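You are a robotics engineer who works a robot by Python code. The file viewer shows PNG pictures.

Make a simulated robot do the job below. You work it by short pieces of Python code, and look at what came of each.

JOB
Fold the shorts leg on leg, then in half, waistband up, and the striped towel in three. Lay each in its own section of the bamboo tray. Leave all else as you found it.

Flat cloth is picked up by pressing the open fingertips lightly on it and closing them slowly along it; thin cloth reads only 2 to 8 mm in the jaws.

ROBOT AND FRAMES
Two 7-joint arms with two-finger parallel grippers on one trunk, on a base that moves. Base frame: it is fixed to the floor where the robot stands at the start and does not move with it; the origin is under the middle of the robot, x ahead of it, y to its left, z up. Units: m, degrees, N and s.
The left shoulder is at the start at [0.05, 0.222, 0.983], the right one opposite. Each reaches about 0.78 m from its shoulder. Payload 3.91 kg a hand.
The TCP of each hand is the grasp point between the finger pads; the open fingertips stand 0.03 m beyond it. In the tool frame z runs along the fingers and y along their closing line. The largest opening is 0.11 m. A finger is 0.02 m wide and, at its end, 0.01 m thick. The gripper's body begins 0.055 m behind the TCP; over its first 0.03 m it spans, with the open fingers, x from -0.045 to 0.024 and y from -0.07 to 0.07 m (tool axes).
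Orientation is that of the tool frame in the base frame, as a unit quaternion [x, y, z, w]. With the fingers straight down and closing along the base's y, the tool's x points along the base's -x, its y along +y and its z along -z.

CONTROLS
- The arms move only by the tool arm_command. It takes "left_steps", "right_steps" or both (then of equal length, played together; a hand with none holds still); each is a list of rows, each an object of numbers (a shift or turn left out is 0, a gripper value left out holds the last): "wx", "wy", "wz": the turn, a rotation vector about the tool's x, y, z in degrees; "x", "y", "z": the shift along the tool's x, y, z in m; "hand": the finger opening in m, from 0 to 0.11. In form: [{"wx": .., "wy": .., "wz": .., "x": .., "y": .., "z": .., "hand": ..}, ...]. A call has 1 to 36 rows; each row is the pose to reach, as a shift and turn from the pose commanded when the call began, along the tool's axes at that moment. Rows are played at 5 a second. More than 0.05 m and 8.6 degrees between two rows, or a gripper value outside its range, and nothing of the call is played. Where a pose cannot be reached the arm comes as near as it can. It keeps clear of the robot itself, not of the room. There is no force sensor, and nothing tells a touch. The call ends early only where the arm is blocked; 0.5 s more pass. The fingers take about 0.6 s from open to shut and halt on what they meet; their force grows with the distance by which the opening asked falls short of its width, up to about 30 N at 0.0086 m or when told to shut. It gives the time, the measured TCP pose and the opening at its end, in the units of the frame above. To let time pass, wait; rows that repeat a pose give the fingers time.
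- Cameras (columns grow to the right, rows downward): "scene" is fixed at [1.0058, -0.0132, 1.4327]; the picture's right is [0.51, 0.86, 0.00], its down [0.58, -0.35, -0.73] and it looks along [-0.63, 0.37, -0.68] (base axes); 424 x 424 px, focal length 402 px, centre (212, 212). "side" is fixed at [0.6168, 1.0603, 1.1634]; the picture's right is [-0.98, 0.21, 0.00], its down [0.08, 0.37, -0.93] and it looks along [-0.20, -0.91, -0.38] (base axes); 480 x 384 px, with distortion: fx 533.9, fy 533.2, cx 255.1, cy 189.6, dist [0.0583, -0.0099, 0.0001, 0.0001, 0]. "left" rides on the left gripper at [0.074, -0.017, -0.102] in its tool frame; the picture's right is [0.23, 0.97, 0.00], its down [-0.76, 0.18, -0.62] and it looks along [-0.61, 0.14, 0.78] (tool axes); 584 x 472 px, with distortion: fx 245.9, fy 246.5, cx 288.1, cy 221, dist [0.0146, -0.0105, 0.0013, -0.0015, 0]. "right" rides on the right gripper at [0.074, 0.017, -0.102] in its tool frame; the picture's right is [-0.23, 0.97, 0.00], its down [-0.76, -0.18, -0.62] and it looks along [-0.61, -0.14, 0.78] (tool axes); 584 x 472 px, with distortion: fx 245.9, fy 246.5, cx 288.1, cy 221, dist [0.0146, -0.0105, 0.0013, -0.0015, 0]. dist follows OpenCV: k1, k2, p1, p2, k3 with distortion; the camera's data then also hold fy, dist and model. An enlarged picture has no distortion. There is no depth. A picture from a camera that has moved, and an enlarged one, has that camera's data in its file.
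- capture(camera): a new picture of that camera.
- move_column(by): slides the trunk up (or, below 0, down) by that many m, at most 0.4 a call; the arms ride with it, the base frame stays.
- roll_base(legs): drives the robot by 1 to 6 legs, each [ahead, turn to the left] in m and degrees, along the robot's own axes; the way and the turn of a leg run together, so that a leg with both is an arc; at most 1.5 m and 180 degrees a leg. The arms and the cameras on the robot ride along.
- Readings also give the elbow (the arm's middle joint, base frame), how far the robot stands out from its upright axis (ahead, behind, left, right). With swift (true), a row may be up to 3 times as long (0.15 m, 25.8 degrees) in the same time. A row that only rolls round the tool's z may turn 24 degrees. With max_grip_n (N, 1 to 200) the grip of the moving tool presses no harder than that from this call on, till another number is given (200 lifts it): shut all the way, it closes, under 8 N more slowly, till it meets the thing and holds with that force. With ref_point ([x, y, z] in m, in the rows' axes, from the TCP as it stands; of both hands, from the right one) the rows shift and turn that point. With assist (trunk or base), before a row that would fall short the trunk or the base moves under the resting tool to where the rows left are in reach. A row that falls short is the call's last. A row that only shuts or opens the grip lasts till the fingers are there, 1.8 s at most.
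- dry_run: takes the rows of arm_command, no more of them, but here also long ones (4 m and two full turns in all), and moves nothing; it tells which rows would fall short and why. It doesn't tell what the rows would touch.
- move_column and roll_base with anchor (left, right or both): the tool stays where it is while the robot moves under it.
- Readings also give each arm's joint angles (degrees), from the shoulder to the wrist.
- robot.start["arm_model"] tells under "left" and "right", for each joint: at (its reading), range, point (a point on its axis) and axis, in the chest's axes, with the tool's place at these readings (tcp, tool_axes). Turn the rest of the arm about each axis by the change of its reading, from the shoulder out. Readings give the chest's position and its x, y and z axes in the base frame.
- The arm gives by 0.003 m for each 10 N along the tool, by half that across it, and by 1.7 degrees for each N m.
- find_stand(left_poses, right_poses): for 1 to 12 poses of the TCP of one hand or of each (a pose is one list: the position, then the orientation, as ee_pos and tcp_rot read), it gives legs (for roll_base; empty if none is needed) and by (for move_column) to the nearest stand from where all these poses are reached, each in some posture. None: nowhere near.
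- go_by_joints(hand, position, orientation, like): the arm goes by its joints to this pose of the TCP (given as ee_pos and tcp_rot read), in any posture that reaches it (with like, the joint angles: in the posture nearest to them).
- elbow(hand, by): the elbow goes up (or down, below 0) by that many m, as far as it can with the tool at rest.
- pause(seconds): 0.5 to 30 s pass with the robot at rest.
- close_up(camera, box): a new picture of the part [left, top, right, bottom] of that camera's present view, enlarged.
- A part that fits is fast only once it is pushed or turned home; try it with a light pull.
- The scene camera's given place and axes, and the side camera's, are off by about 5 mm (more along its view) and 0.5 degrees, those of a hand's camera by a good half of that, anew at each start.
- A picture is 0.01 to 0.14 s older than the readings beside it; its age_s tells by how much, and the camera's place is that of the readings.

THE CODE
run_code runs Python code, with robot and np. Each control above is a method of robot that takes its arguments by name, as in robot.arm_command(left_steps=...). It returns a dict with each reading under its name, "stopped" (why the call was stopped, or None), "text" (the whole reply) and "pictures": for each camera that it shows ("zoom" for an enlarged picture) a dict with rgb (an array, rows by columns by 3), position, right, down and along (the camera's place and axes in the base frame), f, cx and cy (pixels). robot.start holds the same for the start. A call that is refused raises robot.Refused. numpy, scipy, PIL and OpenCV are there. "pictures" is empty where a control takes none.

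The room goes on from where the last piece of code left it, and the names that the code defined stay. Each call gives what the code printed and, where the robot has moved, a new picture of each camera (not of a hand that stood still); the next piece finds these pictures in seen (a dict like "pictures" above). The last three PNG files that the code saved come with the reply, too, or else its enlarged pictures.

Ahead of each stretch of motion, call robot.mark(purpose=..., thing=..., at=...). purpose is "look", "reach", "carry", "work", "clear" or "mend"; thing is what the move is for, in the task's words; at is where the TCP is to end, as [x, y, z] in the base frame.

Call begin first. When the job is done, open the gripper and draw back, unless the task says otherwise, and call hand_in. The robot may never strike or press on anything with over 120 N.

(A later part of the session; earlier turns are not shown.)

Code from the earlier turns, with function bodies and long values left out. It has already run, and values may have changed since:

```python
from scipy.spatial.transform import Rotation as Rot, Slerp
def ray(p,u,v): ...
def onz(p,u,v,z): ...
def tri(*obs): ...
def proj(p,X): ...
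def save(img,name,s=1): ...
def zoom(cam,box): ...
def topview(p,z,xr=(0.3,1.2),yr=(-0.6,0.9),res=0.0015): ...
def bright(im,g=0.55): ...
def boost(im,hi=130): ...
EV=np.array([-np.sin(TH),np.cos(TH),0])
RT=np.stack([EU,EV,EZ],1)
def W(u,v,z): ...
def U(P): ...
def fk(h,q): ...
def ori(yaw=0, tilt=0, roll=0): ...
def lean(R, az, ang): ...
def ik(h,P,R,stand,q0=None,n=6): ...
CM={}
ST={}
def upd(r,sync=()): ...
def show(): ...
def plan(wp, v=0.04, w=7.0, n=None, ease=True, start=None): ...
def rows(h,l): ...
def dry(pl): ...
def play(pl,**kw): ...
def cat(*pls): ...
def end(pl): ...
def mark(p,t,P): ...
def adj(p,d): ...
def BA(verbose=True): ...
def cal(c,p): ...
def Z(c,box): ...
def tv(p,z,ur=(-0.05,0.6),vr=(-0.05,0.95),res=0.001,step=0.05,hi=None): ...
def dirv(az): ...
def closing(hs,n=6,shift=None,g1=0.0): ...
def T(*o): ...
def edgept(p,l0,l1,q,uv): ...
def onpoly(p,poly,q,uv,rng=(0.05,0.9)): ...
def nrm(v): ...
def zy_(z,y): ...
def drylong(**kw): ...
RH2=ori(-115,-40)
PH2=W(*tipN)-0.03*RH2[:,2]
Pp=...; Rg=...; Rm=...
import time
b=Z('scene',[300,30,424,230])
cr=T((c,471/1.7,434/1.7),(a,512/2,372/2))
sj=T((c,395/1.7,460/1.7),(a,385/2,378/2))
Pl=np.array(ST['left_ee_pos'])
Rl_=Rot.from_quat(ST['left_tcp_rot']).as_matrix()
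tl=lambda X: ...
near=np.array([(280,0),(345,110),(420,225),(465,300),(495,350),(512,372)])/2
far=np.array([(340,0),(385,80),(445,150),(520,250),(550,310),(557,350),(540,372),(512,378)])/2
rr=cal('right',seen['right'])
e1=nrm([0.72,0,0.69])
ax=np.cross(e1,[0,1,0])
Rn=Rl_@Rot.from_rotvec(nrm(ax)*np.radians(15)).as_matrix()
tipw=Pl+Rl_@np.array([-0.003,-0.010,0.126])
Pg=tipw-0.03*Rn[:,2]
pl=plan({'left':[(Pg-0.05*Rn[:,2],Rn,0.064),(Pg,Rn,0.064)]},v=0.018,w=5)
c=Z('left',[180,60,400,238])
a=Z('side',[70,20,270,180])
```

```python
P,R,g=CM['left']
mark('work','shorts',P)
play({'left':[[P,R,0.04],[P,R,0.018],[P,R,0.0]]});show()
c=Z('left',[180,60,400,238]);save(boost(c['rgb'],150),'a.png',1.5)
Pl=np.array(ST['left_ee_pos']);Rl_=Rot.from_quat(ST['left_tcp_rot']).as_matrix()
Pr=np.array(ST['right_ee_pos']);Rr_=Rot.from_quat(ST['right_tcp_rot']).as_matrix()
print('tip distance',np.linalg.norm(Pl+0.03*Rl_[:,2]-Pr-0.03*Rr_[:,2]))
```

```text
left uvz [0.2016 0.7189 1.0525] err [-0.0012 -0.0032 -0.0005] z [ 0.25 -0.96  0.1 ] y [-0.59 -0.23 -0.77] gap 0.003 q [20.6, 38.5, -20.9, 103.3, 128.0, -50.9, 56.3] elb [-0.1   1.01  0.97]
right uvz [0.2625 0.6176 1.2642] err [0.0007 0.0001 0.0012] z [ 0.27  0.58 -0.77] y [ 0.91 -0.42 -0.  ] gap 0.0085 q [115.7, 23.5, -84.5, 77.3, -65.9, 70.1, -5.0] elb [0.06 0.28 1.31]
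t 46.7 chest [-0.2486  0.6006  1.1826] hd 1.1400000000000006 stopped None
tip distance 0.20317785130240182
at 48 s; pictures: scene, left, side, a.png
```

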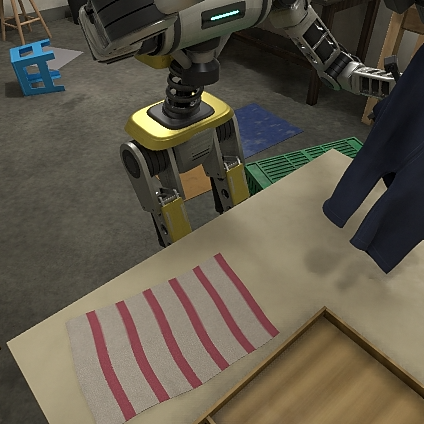

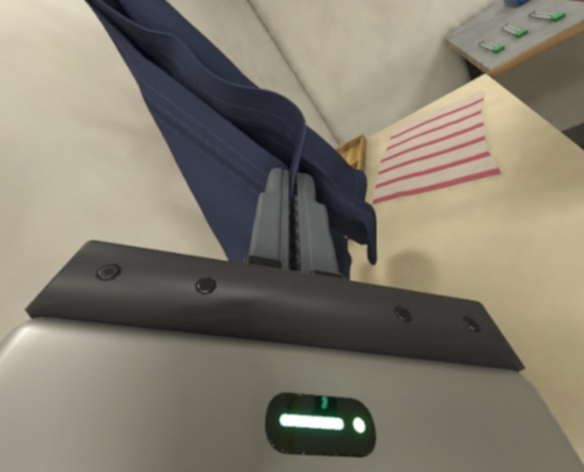

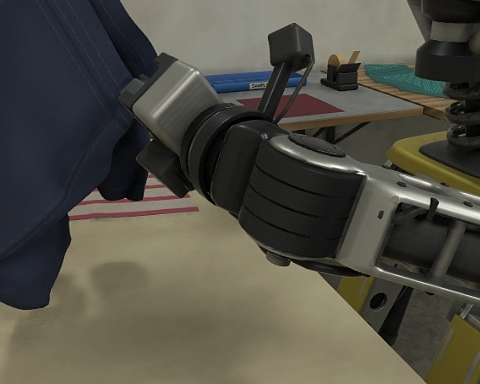

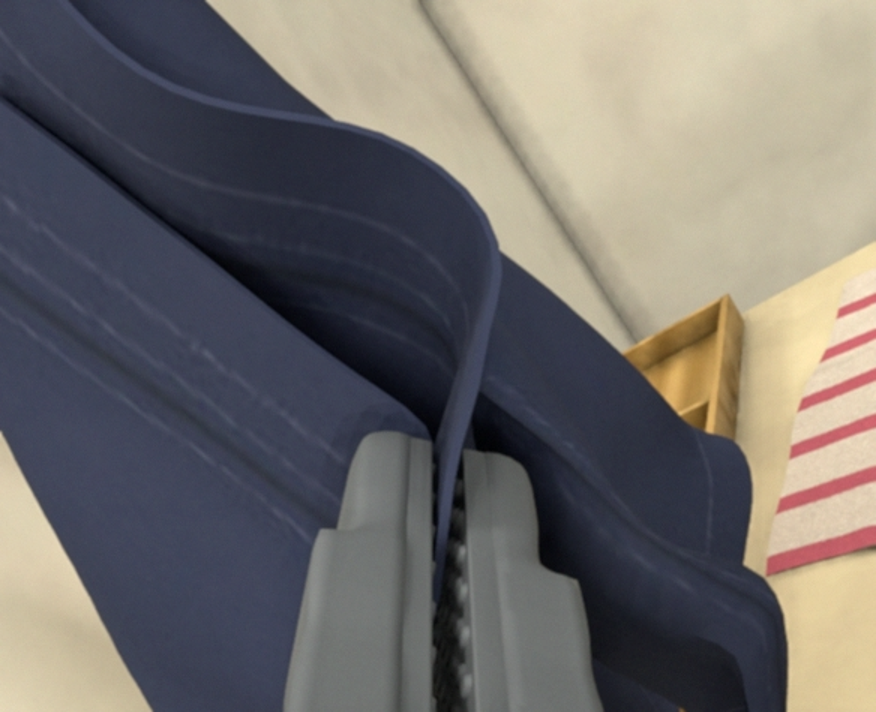

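```python
def tipof(h,c=None):
    c=c or CM[h];return c[0]+0.03*c[1][:,2]
def at(tip,R,g=None): return (tip-0.03*R[:,2],R,g)
def sl(Ra,Rb,s): return Slerp([0,1],Rot.from_matrix([Ra,Rb]))(s).as_matrix()
tl0,tr0=tipof('left'),tipof('right');m0=(tl0+tr0)/2;d0=tl0-tr0;L0_=np.linalg.norm(d0);print(L0_)
m1=W(0.32,0.685,1.14);RL1=ori(90,-48);RR1=ori(-90,-68)
wp={'left':[],'right':[]}
for s in (0.25,0.5,0.75,1):
    dd=nrm(nrm(d0)*(1-s)+EV*s)*(0.203+0.003*s);m=m0*(1-s)+m1*s
    wp['left'].append(at(m+dd/2,sl(CM['left'][1],RL1,s)));wp['right'].append(at(m-dd/2,sl(CM['right'][1],RR1,s)))
pl=plan(wp,v=0.03,w=6)
print([round(np.linalg.norm(tipof('',a)-tipof('',b)),3) for a,b in zip(pl['left'],pl['right'])])
r=dry(pl)
if 'every row' in r['text']:
    mark('work','shorts',pl['left'][-1][0]);play(pl);show()
    time.sleep(1.5)
    c=Z('left',[150,30,430,256]);d=Z('right',[150,30,430,256]);b=Z('scene',[260,0,424,260])
    save(np.hstack([boost(c['rgb'],150),boost(d['rgb'],150)]),'a.png',1.3);save(boost(b['rgb'],110),'c.png',2)
```

```text
0.20209413562424128
[np.float64(0.203), np.float64(0.203), np.float64(0.203), np.float64(0.204), np.float64(0.204), np.float64(0.204), np.float64(0.204), np.float64(0.205), np.float64(0.206), np.float64(0.205), np.float64(0.205), np.float64(0.205), np.float64(0.205), np.float64(0.206)]
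14 rows: every row is in reach
left uvz [0.321  0.8063 1.1603] err [ 0.001  -0.0039  0.0002] z [ 0.   -0.74 -0.67] y [-1. -0. -0.] gap 0.0027 q [86.1, 31.8, -51.9, 49.3, 110.1, -99.4, 113.7] elb [0.05 0.97 1.18]
right uvz [0.3198 0.554  1.1526] err [-0.0002 -0.0002  0.0014] z [ 0.01  0.93 -0.37] y [ 1.   -0.01 -0.  ] gap 0.0084 q [82.2, 31.4, -66.4, 65.5, -46.5, 67.3, -62.2] elb [0.07 0.24 1.16]
t 51.1 chest [-0.2505  0.6002  1.1845] hd 1.1400000000000006 stopped None
at 54 s; pictures: scene, right, left, side, a.png, c.png
```

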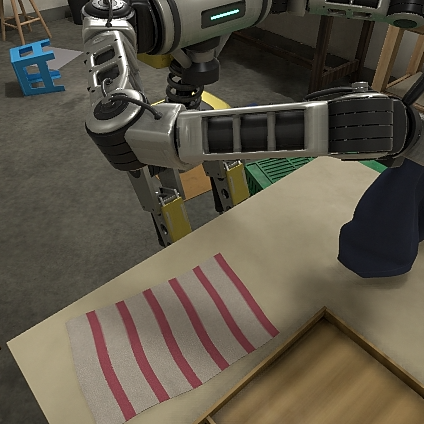

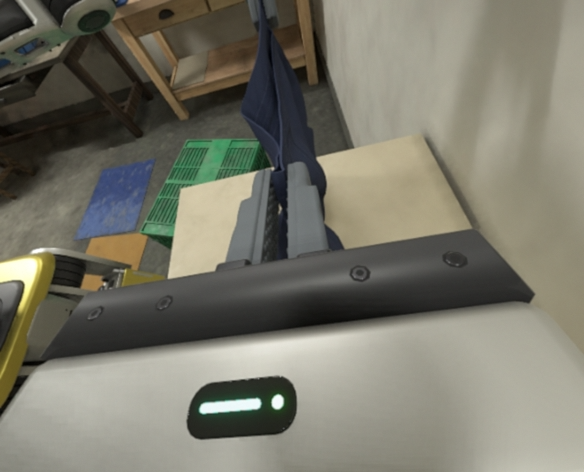

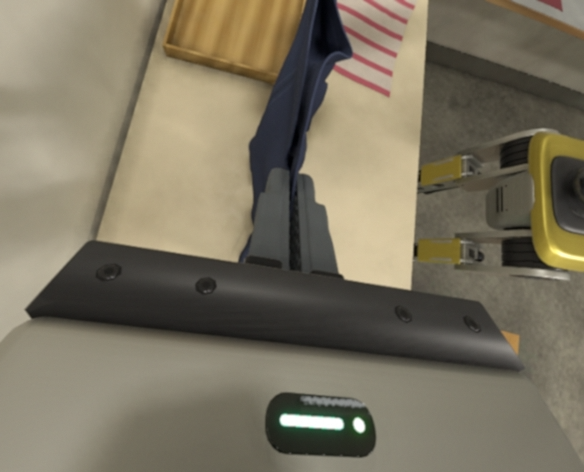

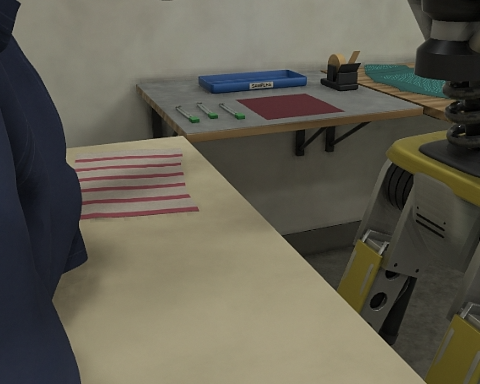

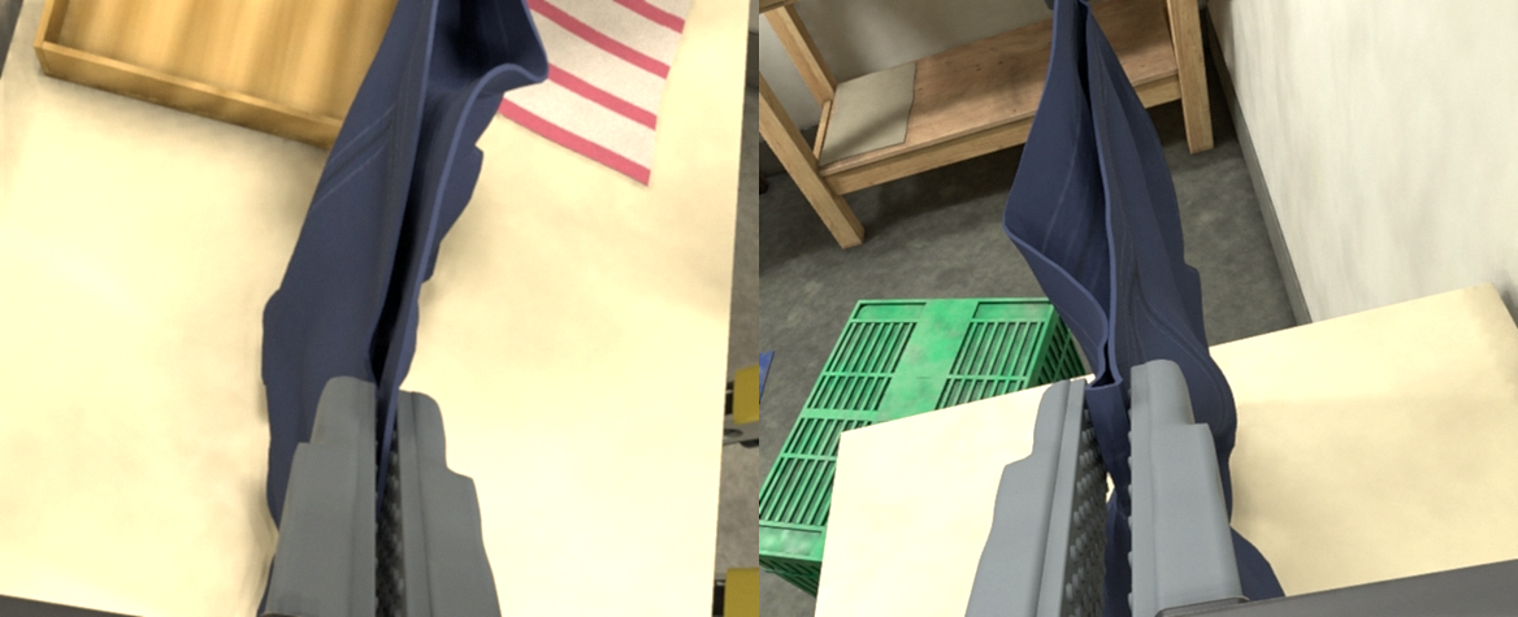

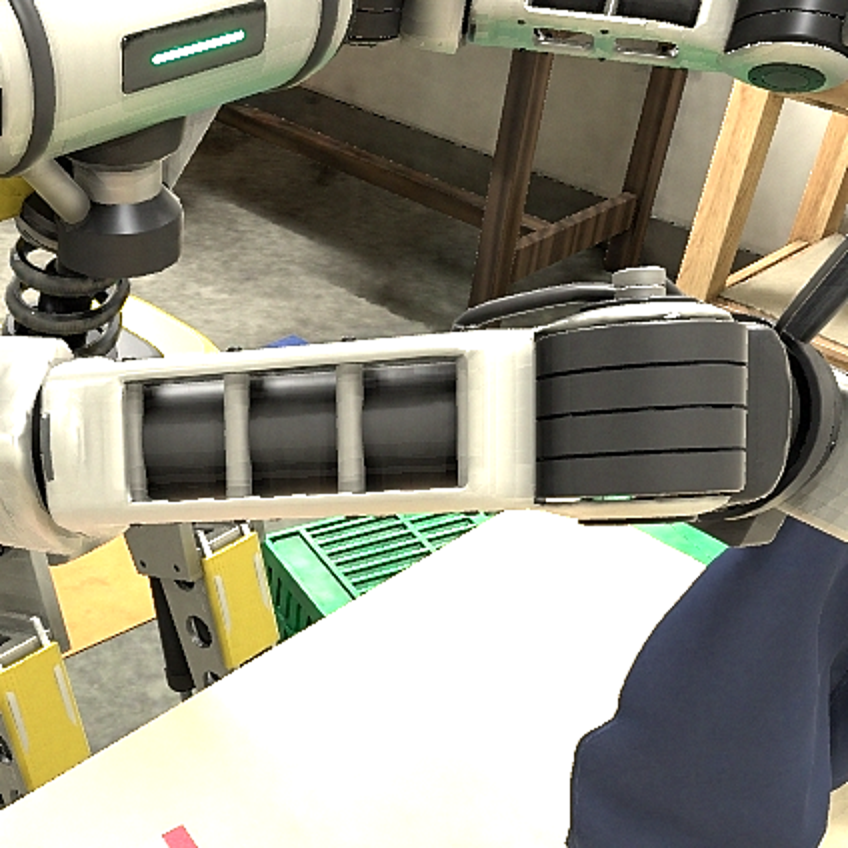

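```python
sc=cal('scene',robot.capture(camera='scene')['pictures']['scene']);sd=cal('side',robot.capture(camera='side')['pictures']['side']);lf=cal('left',robot.capture(camera='left')['pictures']['left'])
b=Z('scene',[320,150,424,300]);a=Z('side',[0,150,200,384])
save(boost(b['rgb'],110),'a.png',1.8);save(boost(a['rgb'],130),'b.png',1.8)
T((sc,338,262),(sd,87,261))
print('hip front',[U(onz(lf,532,200,z)) for z in(0.85,0.9)], 'knees',U(onz(lf,420,175,0.55)))
o,dd=ray(sd,387,153);print([U(o+t*dd) for t in(0.7,0.8)])
print('tray',U(onz(lf,164,49,0.827)),U(onz(lf,168,56,0.8)))
```

```text
[0.2621 0.5557 0.8281] [0.0014, 0.0014]
hip front [array([-0.2529,  0.6048,  0.85  ]), array([-0.1845,  0.631 ,  0.9   ])] knees [-0.1961  0.4514  0.55  ]
[array([-0.1111,  0.6276,  0.9439]), array([-0.1676,  0.5511,  0.9129])]
tray [0.5692 0.4573 0.827 ] [0.5717 0.4486 0.8   ]
at 54 s; pictures: a.png, b.png
```

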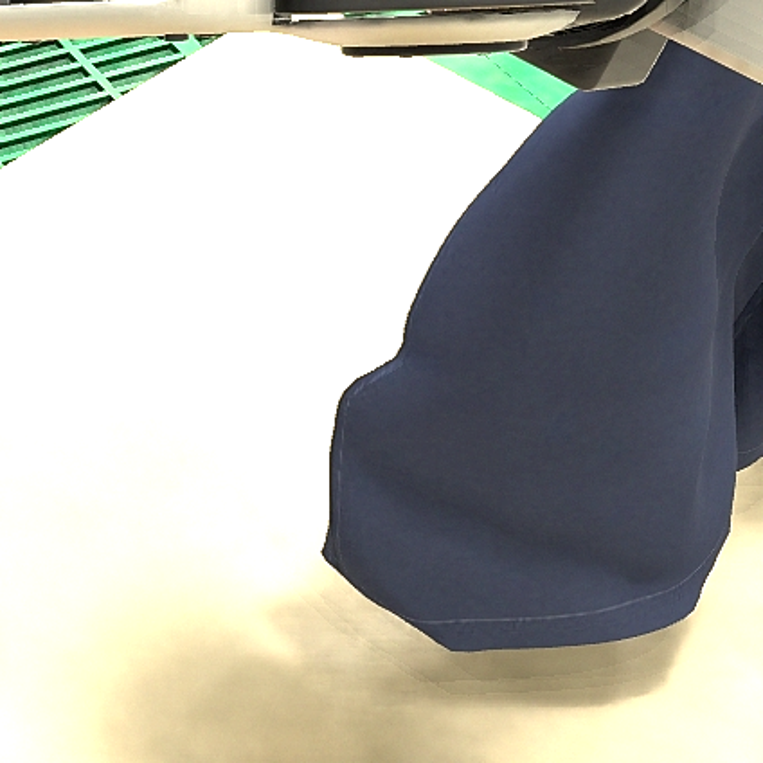

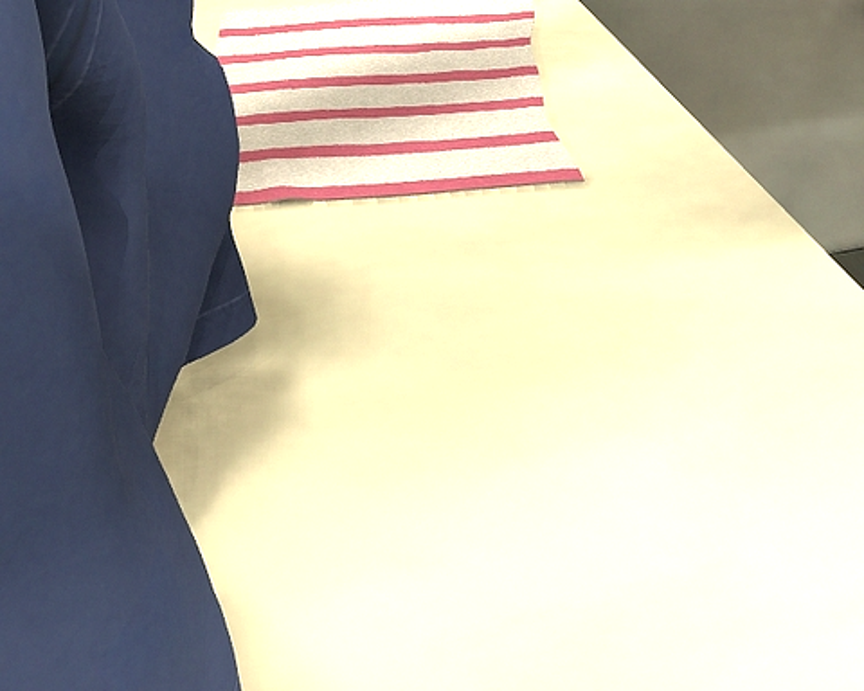

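```python
for uv in [(325,552),(390,605),(450,650),(570,645),(695,612),(730,530),(740,470)]: print(U(onz(b,uv[0]/1.8,uv[1]/1.8,0.826)))
T((b,345/1.8,398/1.8),(a,230/1.8,215/1.8));T((b,403/1.8,350/1.8),(a,236/1.8,140/1.8))
d=Z('right',[210,60,380,270]);c=Z('left',[210,0,380,270])
save(np.hstack([boost(c['rgb'],130),boost(d['rgb'],130)]),'a.png',1.6)
```

```text
[0.2571 0.5647 0.826 ]
[0.2894 0.5619 0.826 ]
[0.3168 0.5609 0.826 ]
[0.3446 0.5973 0.826 ]
[0.3667 0.6477 0.826 ]
[0.3539 0.6964 0.826 ]
[0.3398 0.7296 0.826 ]
[0.2539 0.5722 0.8932] [0.0115, 0.0115]
[0.2569 0.5799 0.9238] [0.0024, 0.0024]
at 54 s; pictures: a.png
```

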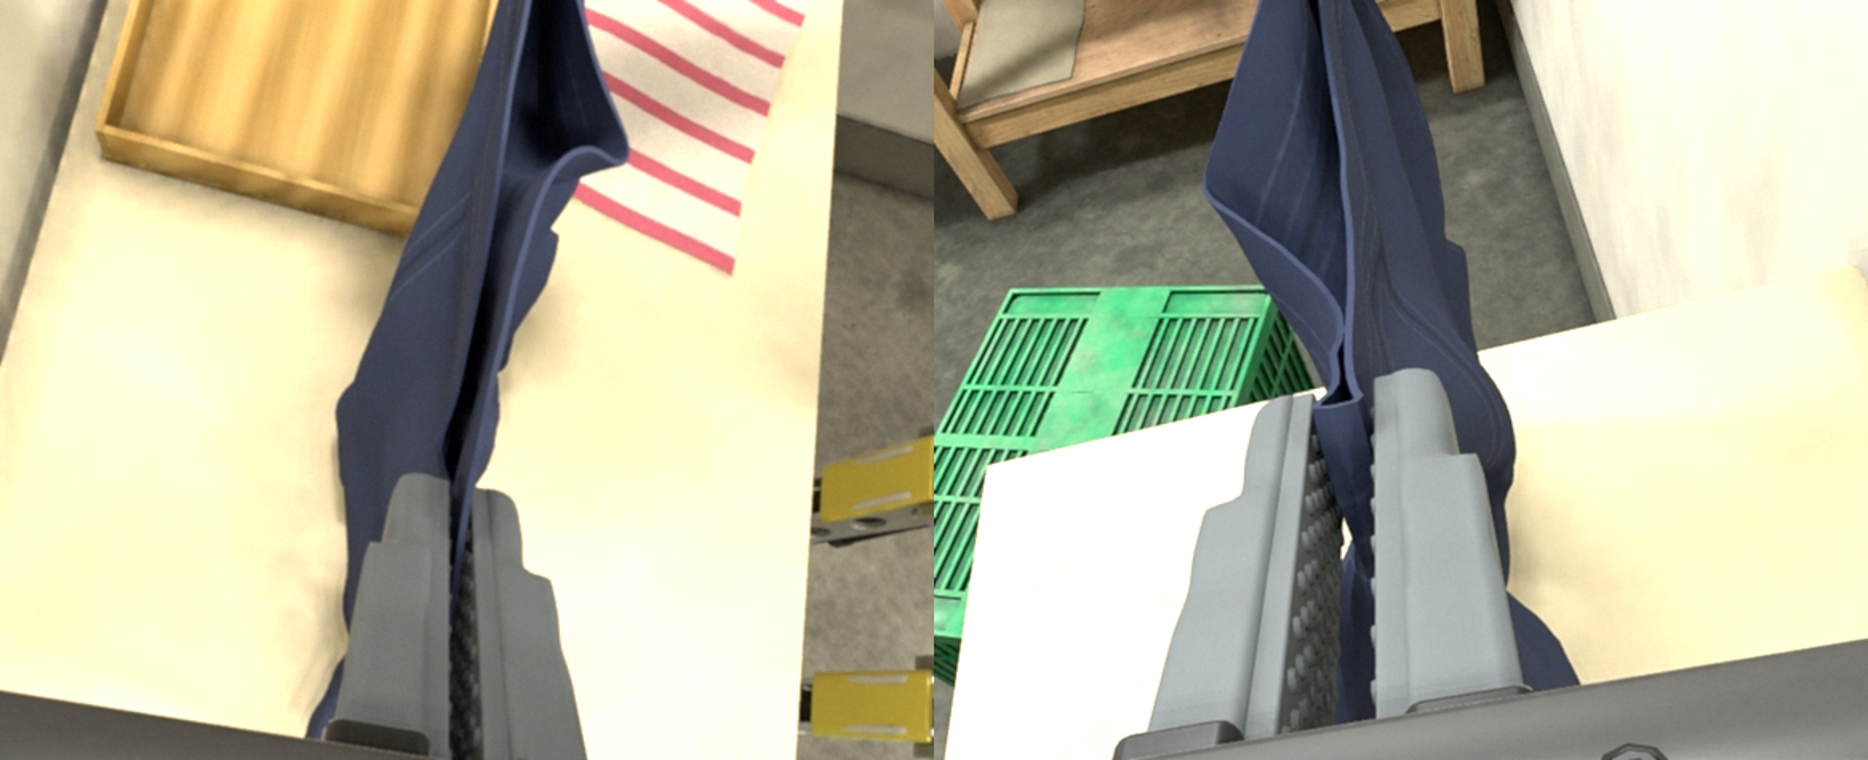

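```python
mark('work','shorts',W(0.38,0.80,1.16))
r=robot.roll_base(legs=[[0.06,0]]);print(r['text'][-120:]);upd(r,('left','right'));show()
tl0,tr0=tipof('left'),tipof('right');print(U(tl0),U(tr0),np.linalg.norm(tl0-tr0))
RL2=lean(ori(45),-60,25);RR2=ori(0,0,25)
path=[(0.39,0.675,1.115,0.0),(0.345,0.68,1.075,0.1),(0.26,0.688,1.01,0.35),(0.17,0.69,0.935,0.62),(0.10,0.688,0.868,0.85),(0.045,0.685,0.818,1.0)]
RL0,RR0=CM['left'][1],CM['right'][1]
wp={'left':[],'right':[]}
for u,v,z,s in path:
    m=W(u,v,z);wp['left'].append(at(m+EV*0.103,sl(RL0,RL2,s)));wp['right'].append(at(m-EV*0.103,sl(RR0,RR2,s)))
pl=plan(wp,v=0.035,w=7);r=dry(pl)
```

```text
t position: [0.2424, 0.4273, 1.1838]
chest axes: [[0.9816, 0.1908, 0.0002], [-0.1908, 0.9816, 0.0], [-0.0002, 0.0, 1.0]]
left uvz [0.3798 0.8085 1.1604] err [0. 0. 0.] z [ 0.   -0.74 -0.67] y [-1.  0. -0.] gap 0.0027 q [86.0, 31.8, -51.8, 49.3, 110.2, -99.4, 113.8] elb [0.11 0.97 1.18]
right uvz [0.3783 0.5556 1.1532] err [0. 0. 0.] z [-0.    0.93 -0.37] y [ 1.  0. -0.] gap 0.0084 q [82.4, 30.9, -66.3, 64.5, -46.4, 68.0, -62.6] elb [0.13 0.25 1.16]
t 55.0 chest [-0.189   0.602   1.1838] hd 1.4399999999999995 stopped None
[0.3798 0.7862 1.1404] [0.3782 0.5834 1.142 ] 0.20277779931314965
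19 rows: every row is in reach
at 56 s; pictures: scene, right, left, side
```

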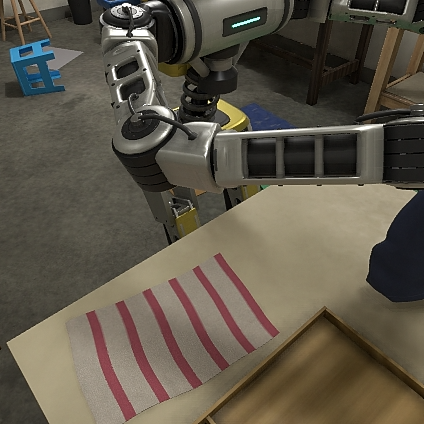

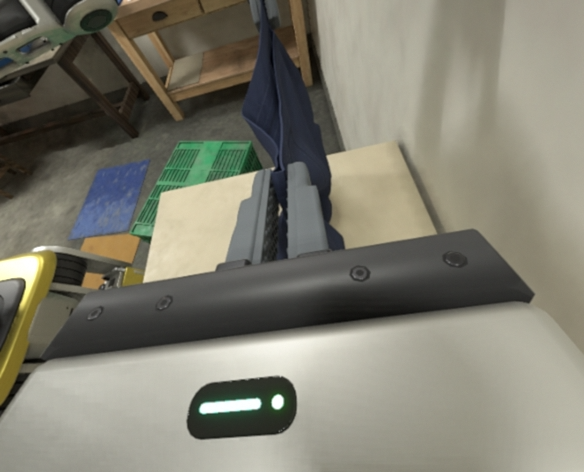

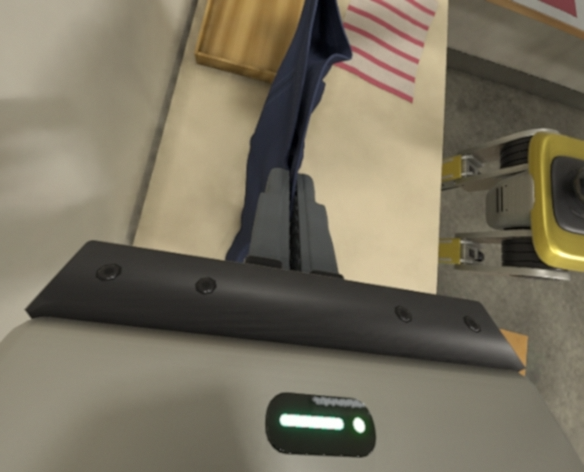

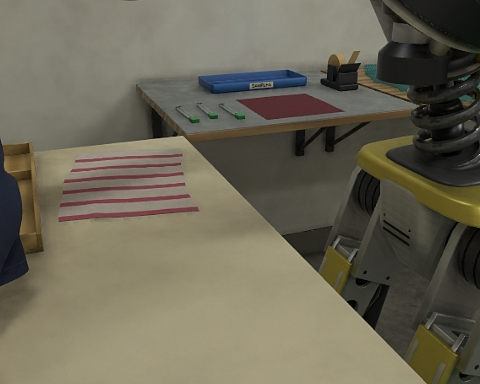

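```python
time.sleep(1.5)
mark('work','shorts',pl['left'][-1][0]);play(pl);show()
sc=cal('scene',robot.capture(camera='scene')['pictures']['scene'])
b=Z('scene',[244,130,424,330]);save(boost(b['rgb'],120),'a.png',2.2)
save(tv(b,0.805,(-0.03,0.5),(0.42,0.95),0.0006,hi=140),'b.png')
```

```text
left uvz [0.0382 0.7983 0.8439] err [-0.0005 -0.0007 -0.0013] z [ 0.21 -0.37 -0.9 ] y [-0.66  0.63 -0.41] gap 0.0027 q [21.0, 78.9, -69.6, 142.8, 39.2, -47.2, 114.9] elb [-0.12  1.11  1.12]
right uvz [0.0462 0.5688 0.8468] err [ 0.0012 -0.0005  0.0016] z [ 0.    0.43 -0.9 ] y [0.   0.9  0.43] gap 0.0029 q [57.2, 41.6, -99.7, 133.6, -133.0, 60.3, -81.8] elb [0.07 0.2  1.05]
t 61.0 chest [-0.1899  0.601   1.184 ] hd 1.4399999999999995 stopped None
at 61 s; pictures: scene, right, left, side, a.png, b.png
```

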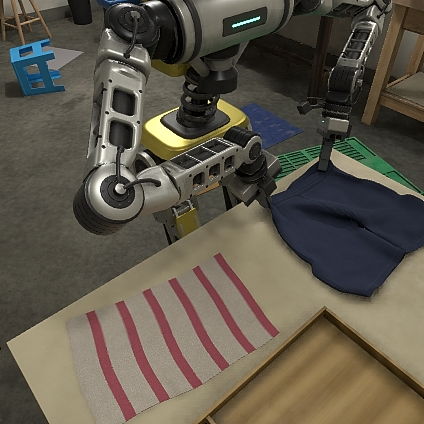

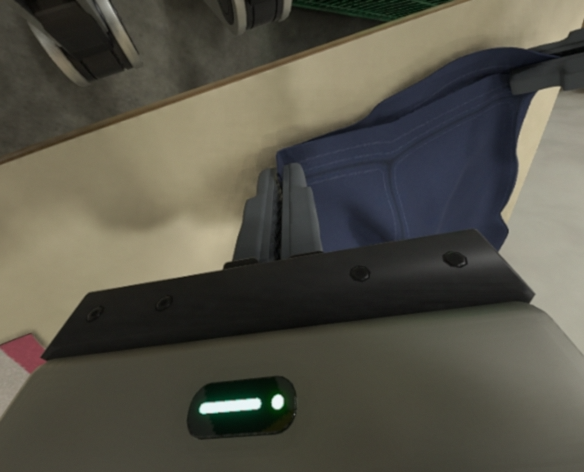

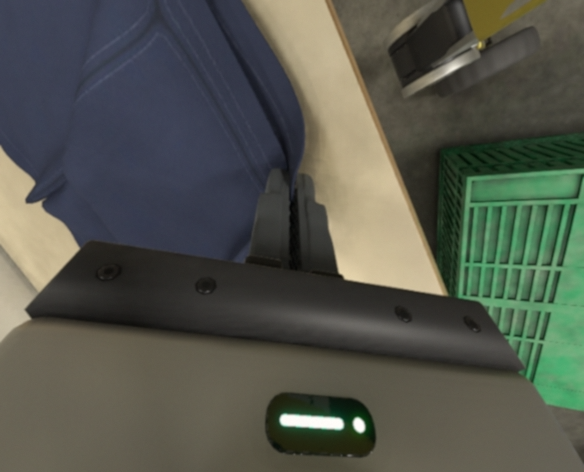

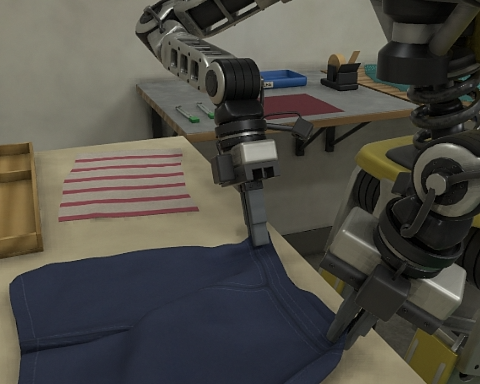

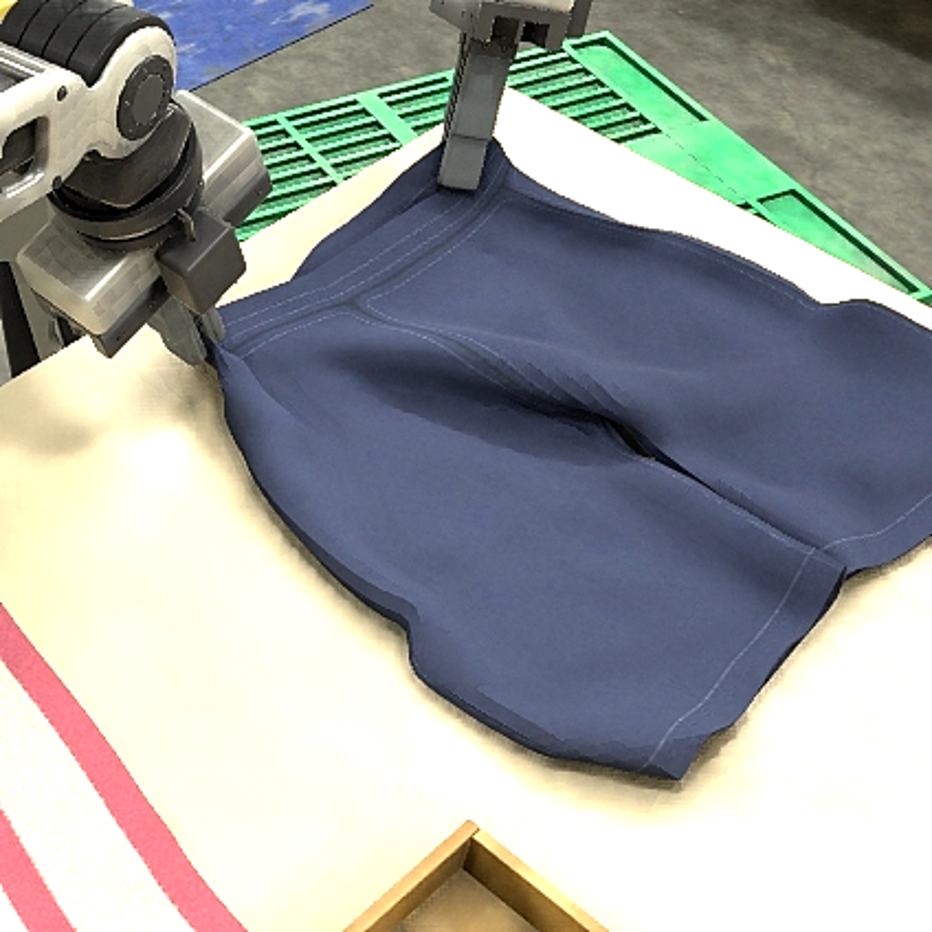

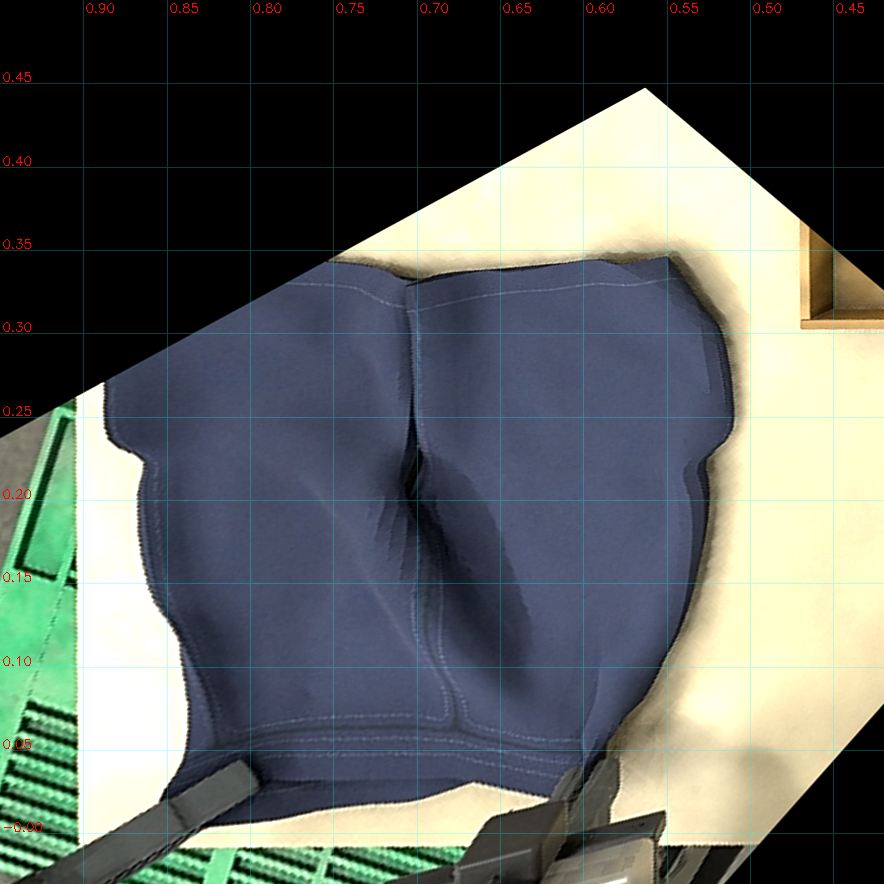

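```python
d=Z('right',[220,110,380,240]);a=Z('side',[0,220,150,340]);a2=Z('side',[200,190,380,384])
save(boost(d['rgb'],130),'a.png',1.5);save(boost(a['rgb'],120),'b.png',2);save(boost(a2['rgb'],130),'c.png',2)
```

```text
at 61 s; pictures: a.png, b.png, c.png
```

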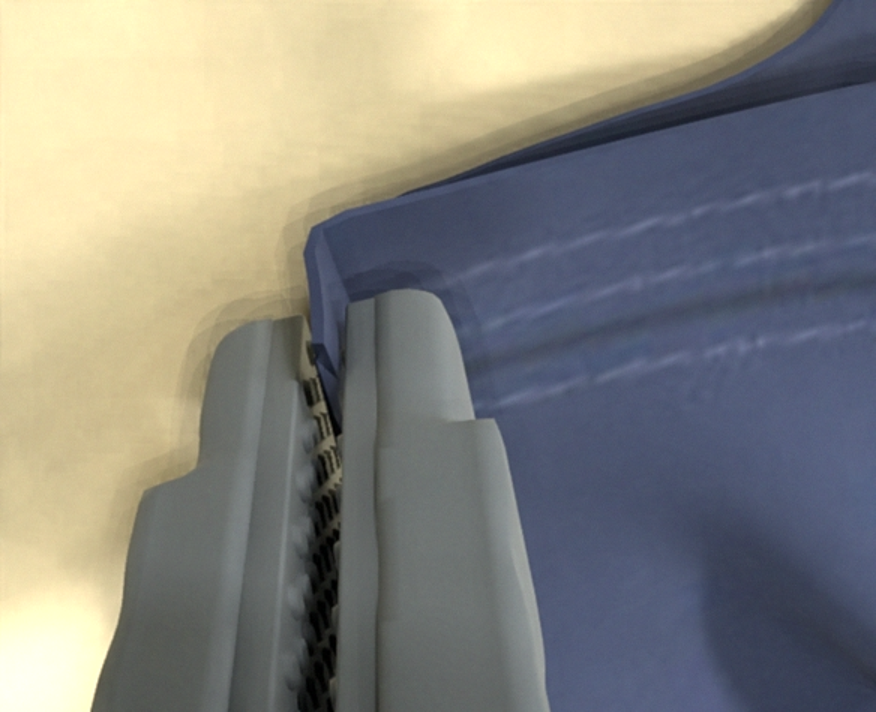

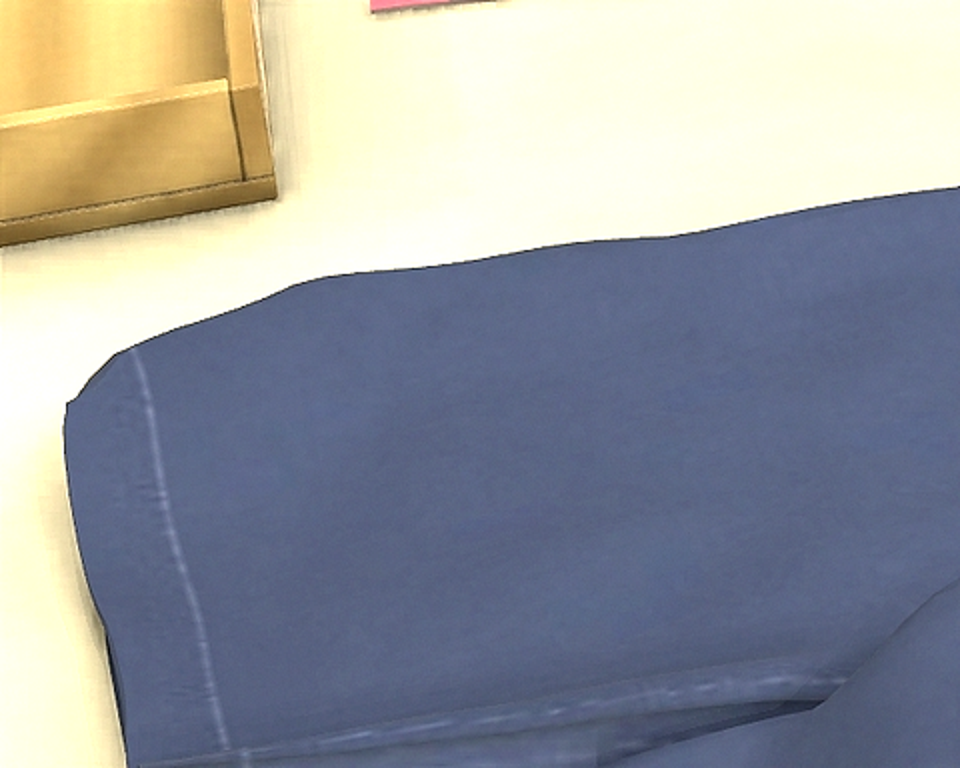

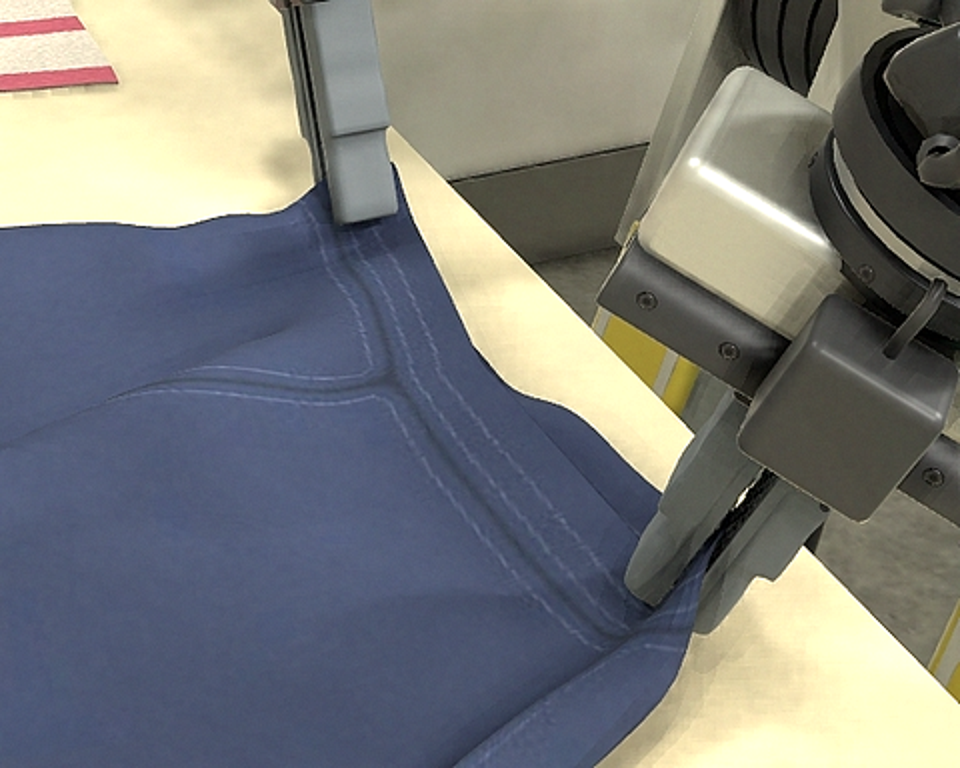

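```python
rr=cal('right',seen['right']);ll=cal('left',seen['left']);sd=cal('side',seen['side'])
print('centre junction');T((b,357/2.2,306/2.2),(a2,393/2,378/2),(rr,388,160),(ll,160,22))
print('left seam junction');T((b,497/2.2,186/2.2),(a2,630/2,633/2))
print('crotch');T((b,610/2.2,421/2.2),(ll,75,105))
print('inner hem R');T((b,845/2.2,568/2.2),(a,128/2,767/2))
print('outer hem R');T((b,682/2.2,780/2.2),(a,68/2,403/2))
print('R edge');T((b,545/2.2,755/2.2),(a,325/2,277/2))
print('step L');T((b,826/2.2,305/2.2),(rr,501,215))
d2=Z('right',[270,30,560,265]);c2=Z('left',[0,0,320,259])
save(boost(d2['rgb'],120),'a.png',1.8);save(boost(c2['rgb'],120),'b.png',1.8)
```

```text
centre junction
[0.0712 0.6684 0.8137] [0.0026, 0.003, 0.0036, 0.003]
left seam junction
[0.0614 0.7994 0.8191] [0.0005, 0.0005]
crotch
[0.2024 0.6667 0.8206] [0.0202, 0.0202]
inner hem R
[0.3352 0.6833 0.8259] [0.0007, 0.0007]
outer hem R
[0.3486 0.5452 0.8118] [0.0001, 0.0001]
R edge
[0.3036 0.5139 0.8111] [0.002, 0.002]
step L
[0.2276 0.8583 0.8093] [0.0003, 0.0003]
at 61 s; pictures: a.png, b.png
```

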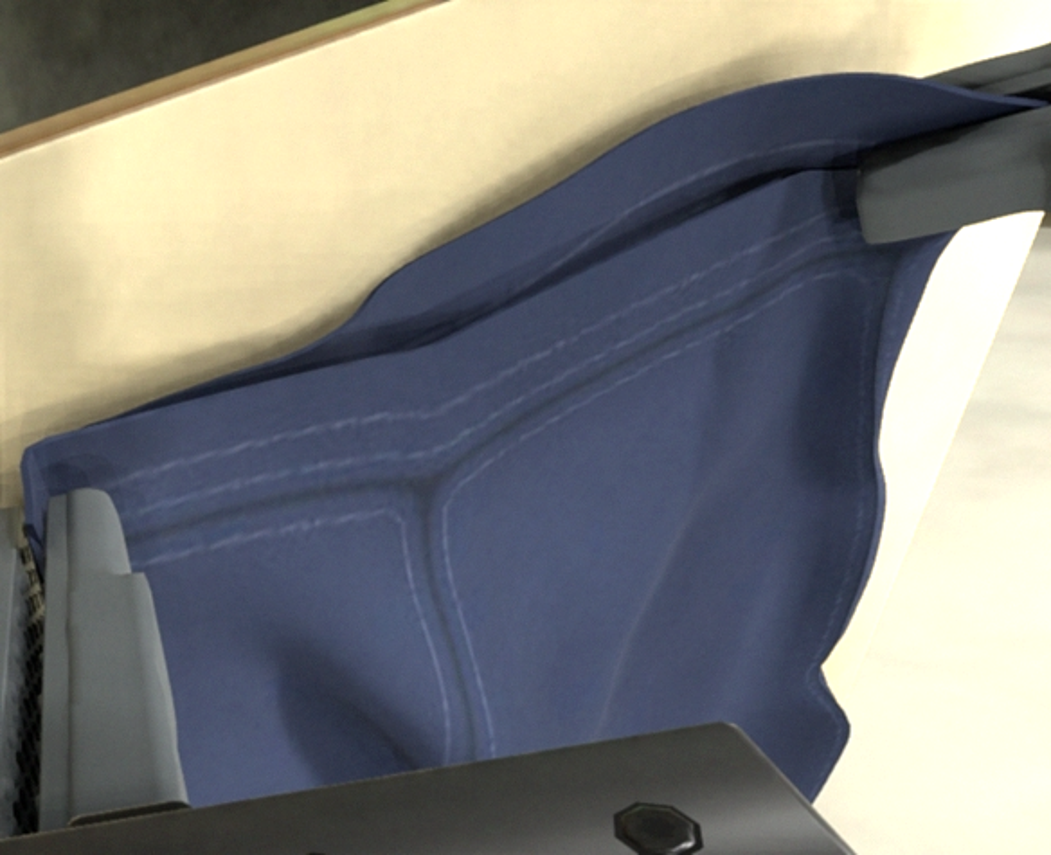

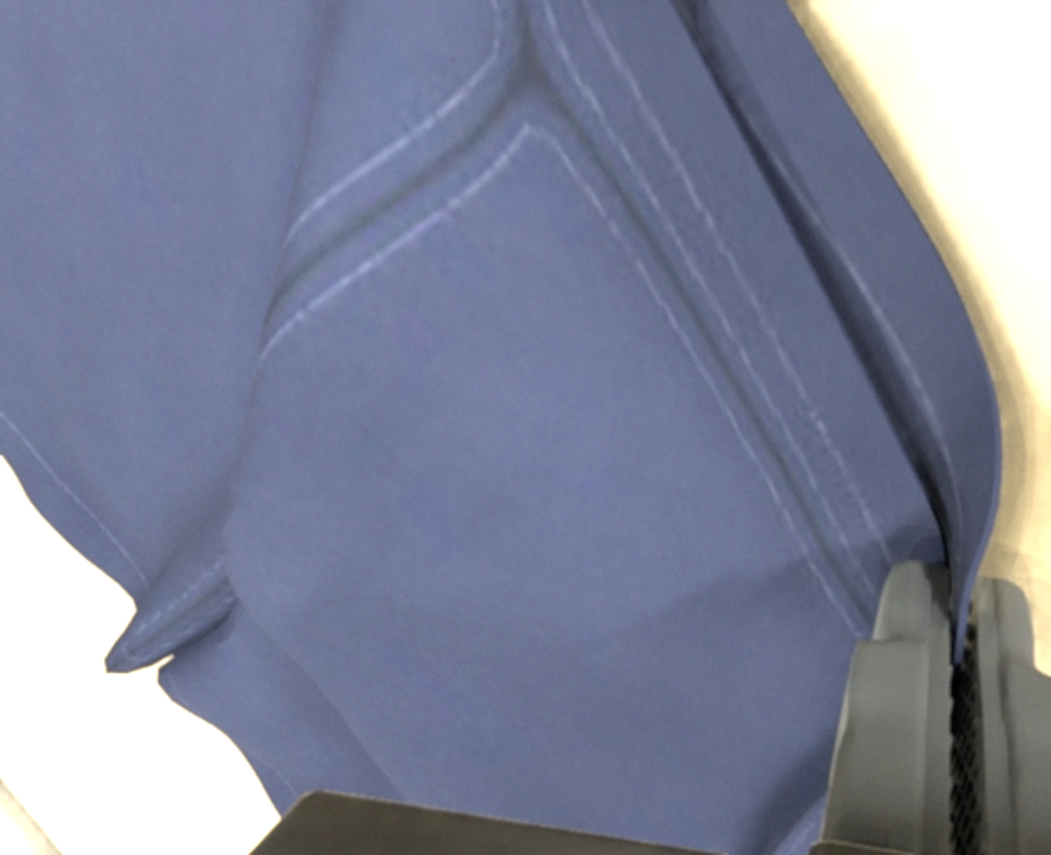

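```python
PL,RL,_=CM['left'];PR,RR,_=CM['right']
mark('clear','shorts',W(0.05,0.805,0.90))
p1={'left':[[PL,RL,0.014],[PL-0.006*RL[:,2],RL,0.026]],'right':[[PR,RR,0.014],[PR-0.006*RR[:,2],RR,0.026]]}
p2=plan({'left':[(PL-0.04*RL[:,2],sl(RL,ori(0),0.2),0.04),(W(0.055,0.805,0.90),ori(0),0.05)],
         'right':[(PR-0.04*RR[:,2],sl(RR,ori(0),0.2),0.04),(W(0.055,0.575,0.90),ori(0),0.05)]},v=0.02,w=7.5,start=end(p1))
pl=cat(p1,p2);r=dry(pl)
if 'every row' in r['text']:
    play(pl);show()
    b=Z('scene',[244,130,424,330]);save(boost(b['rgb'],120),'a.png',2.2)
    d=Z('right',[200,30,560,290]);c=Z('left',[20,30,380,290]);save(boost(d['rgb'],120),'b.png',1.7);save(boost(c['rgb'],120),'c.png',1.7)
```

```text
11 rows: left hand would fall short: row 3, 4, 5, 6, 7, 8, 9, 10 (row 3: joint 4 at its end (1 is at the shoulder); short by 0.013 m and 3.0 degrees; another posture of the arm reaches the last pose; with assist the robot looks for a place from which the rows are in reach)
at 61 s; pictures: scene, side
```

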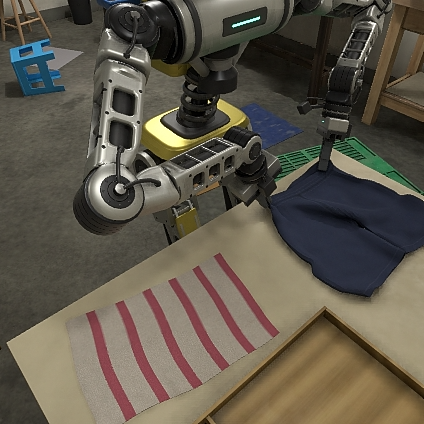

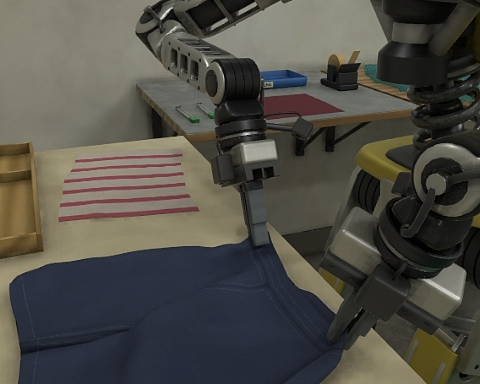

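```python
RLa=ori(0,-12)
p1={'left':[[PL,RL,0.014],[PL,RL,0.026]],'right':[[PR,RR,0.014],[PR-0.006*RR[:,2],RR,0.026]]}
tL=tipof('left')
p2=plan({'left':[at(tL+np.array([-0.004,0.012,0.028])@RT.T,sl(RL,RLa,0.5),0.04),at(W(0.05,0.805,0.875),RLa,0.05)],
         'right':[(PR-0.04*RR[:,2],sl(RR,ori(0),0.3),0.04),(W(0.055,0.575,0.90),ori(0),0.05)]},v=0.02,w=7.5,start=end(p1))
pl=cat(p1,p2);r=dry(pl)
if 'every row' in r['text']:
    play(pl);show()
    b=Z('scene',[244,130,424,330]);save(boost(b['rgb'],120),'a.png',2.2)
    d=Z('right',[200,30,560,290]);c=Z('left',[20,30,380,290]);save(boost(d['rgb'],120),'b.png',1.7);save(boost(c['rgb'],120),'c.png',1.7)
```

```text
11 rows: every row is in reach
left uvz [0.0578 0.8034 0.9031] err [ 0.0016 -0.0016 -0.0012] z [-0.21 -0.01 -0.98] y [-0.01  1.   -0.01] gap 0.0496 q [49.5, 58.2, -68.9, 135.2, 77.1, -97.7, 72.5] elb [-0.01  1.07  1.08]
right uvz [0.0569 0.5744 0.9004] err [ 0.0019 -0.0006  0.0004] z [-0.  0. -1.] y [0. 1. 0.] gap 0.0501 q [71.0, 21.3, -95.5, 129.1, -111.4, 91.6, -70.3] elb [0.13 0.3  1.09]
t 64.4 chest [-0.19    0.6008  1.1832] hd 1.4399999999999995 stopped None
at 64 s; pictures: scene, right, left, side, a.png, b.png, c.png
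```

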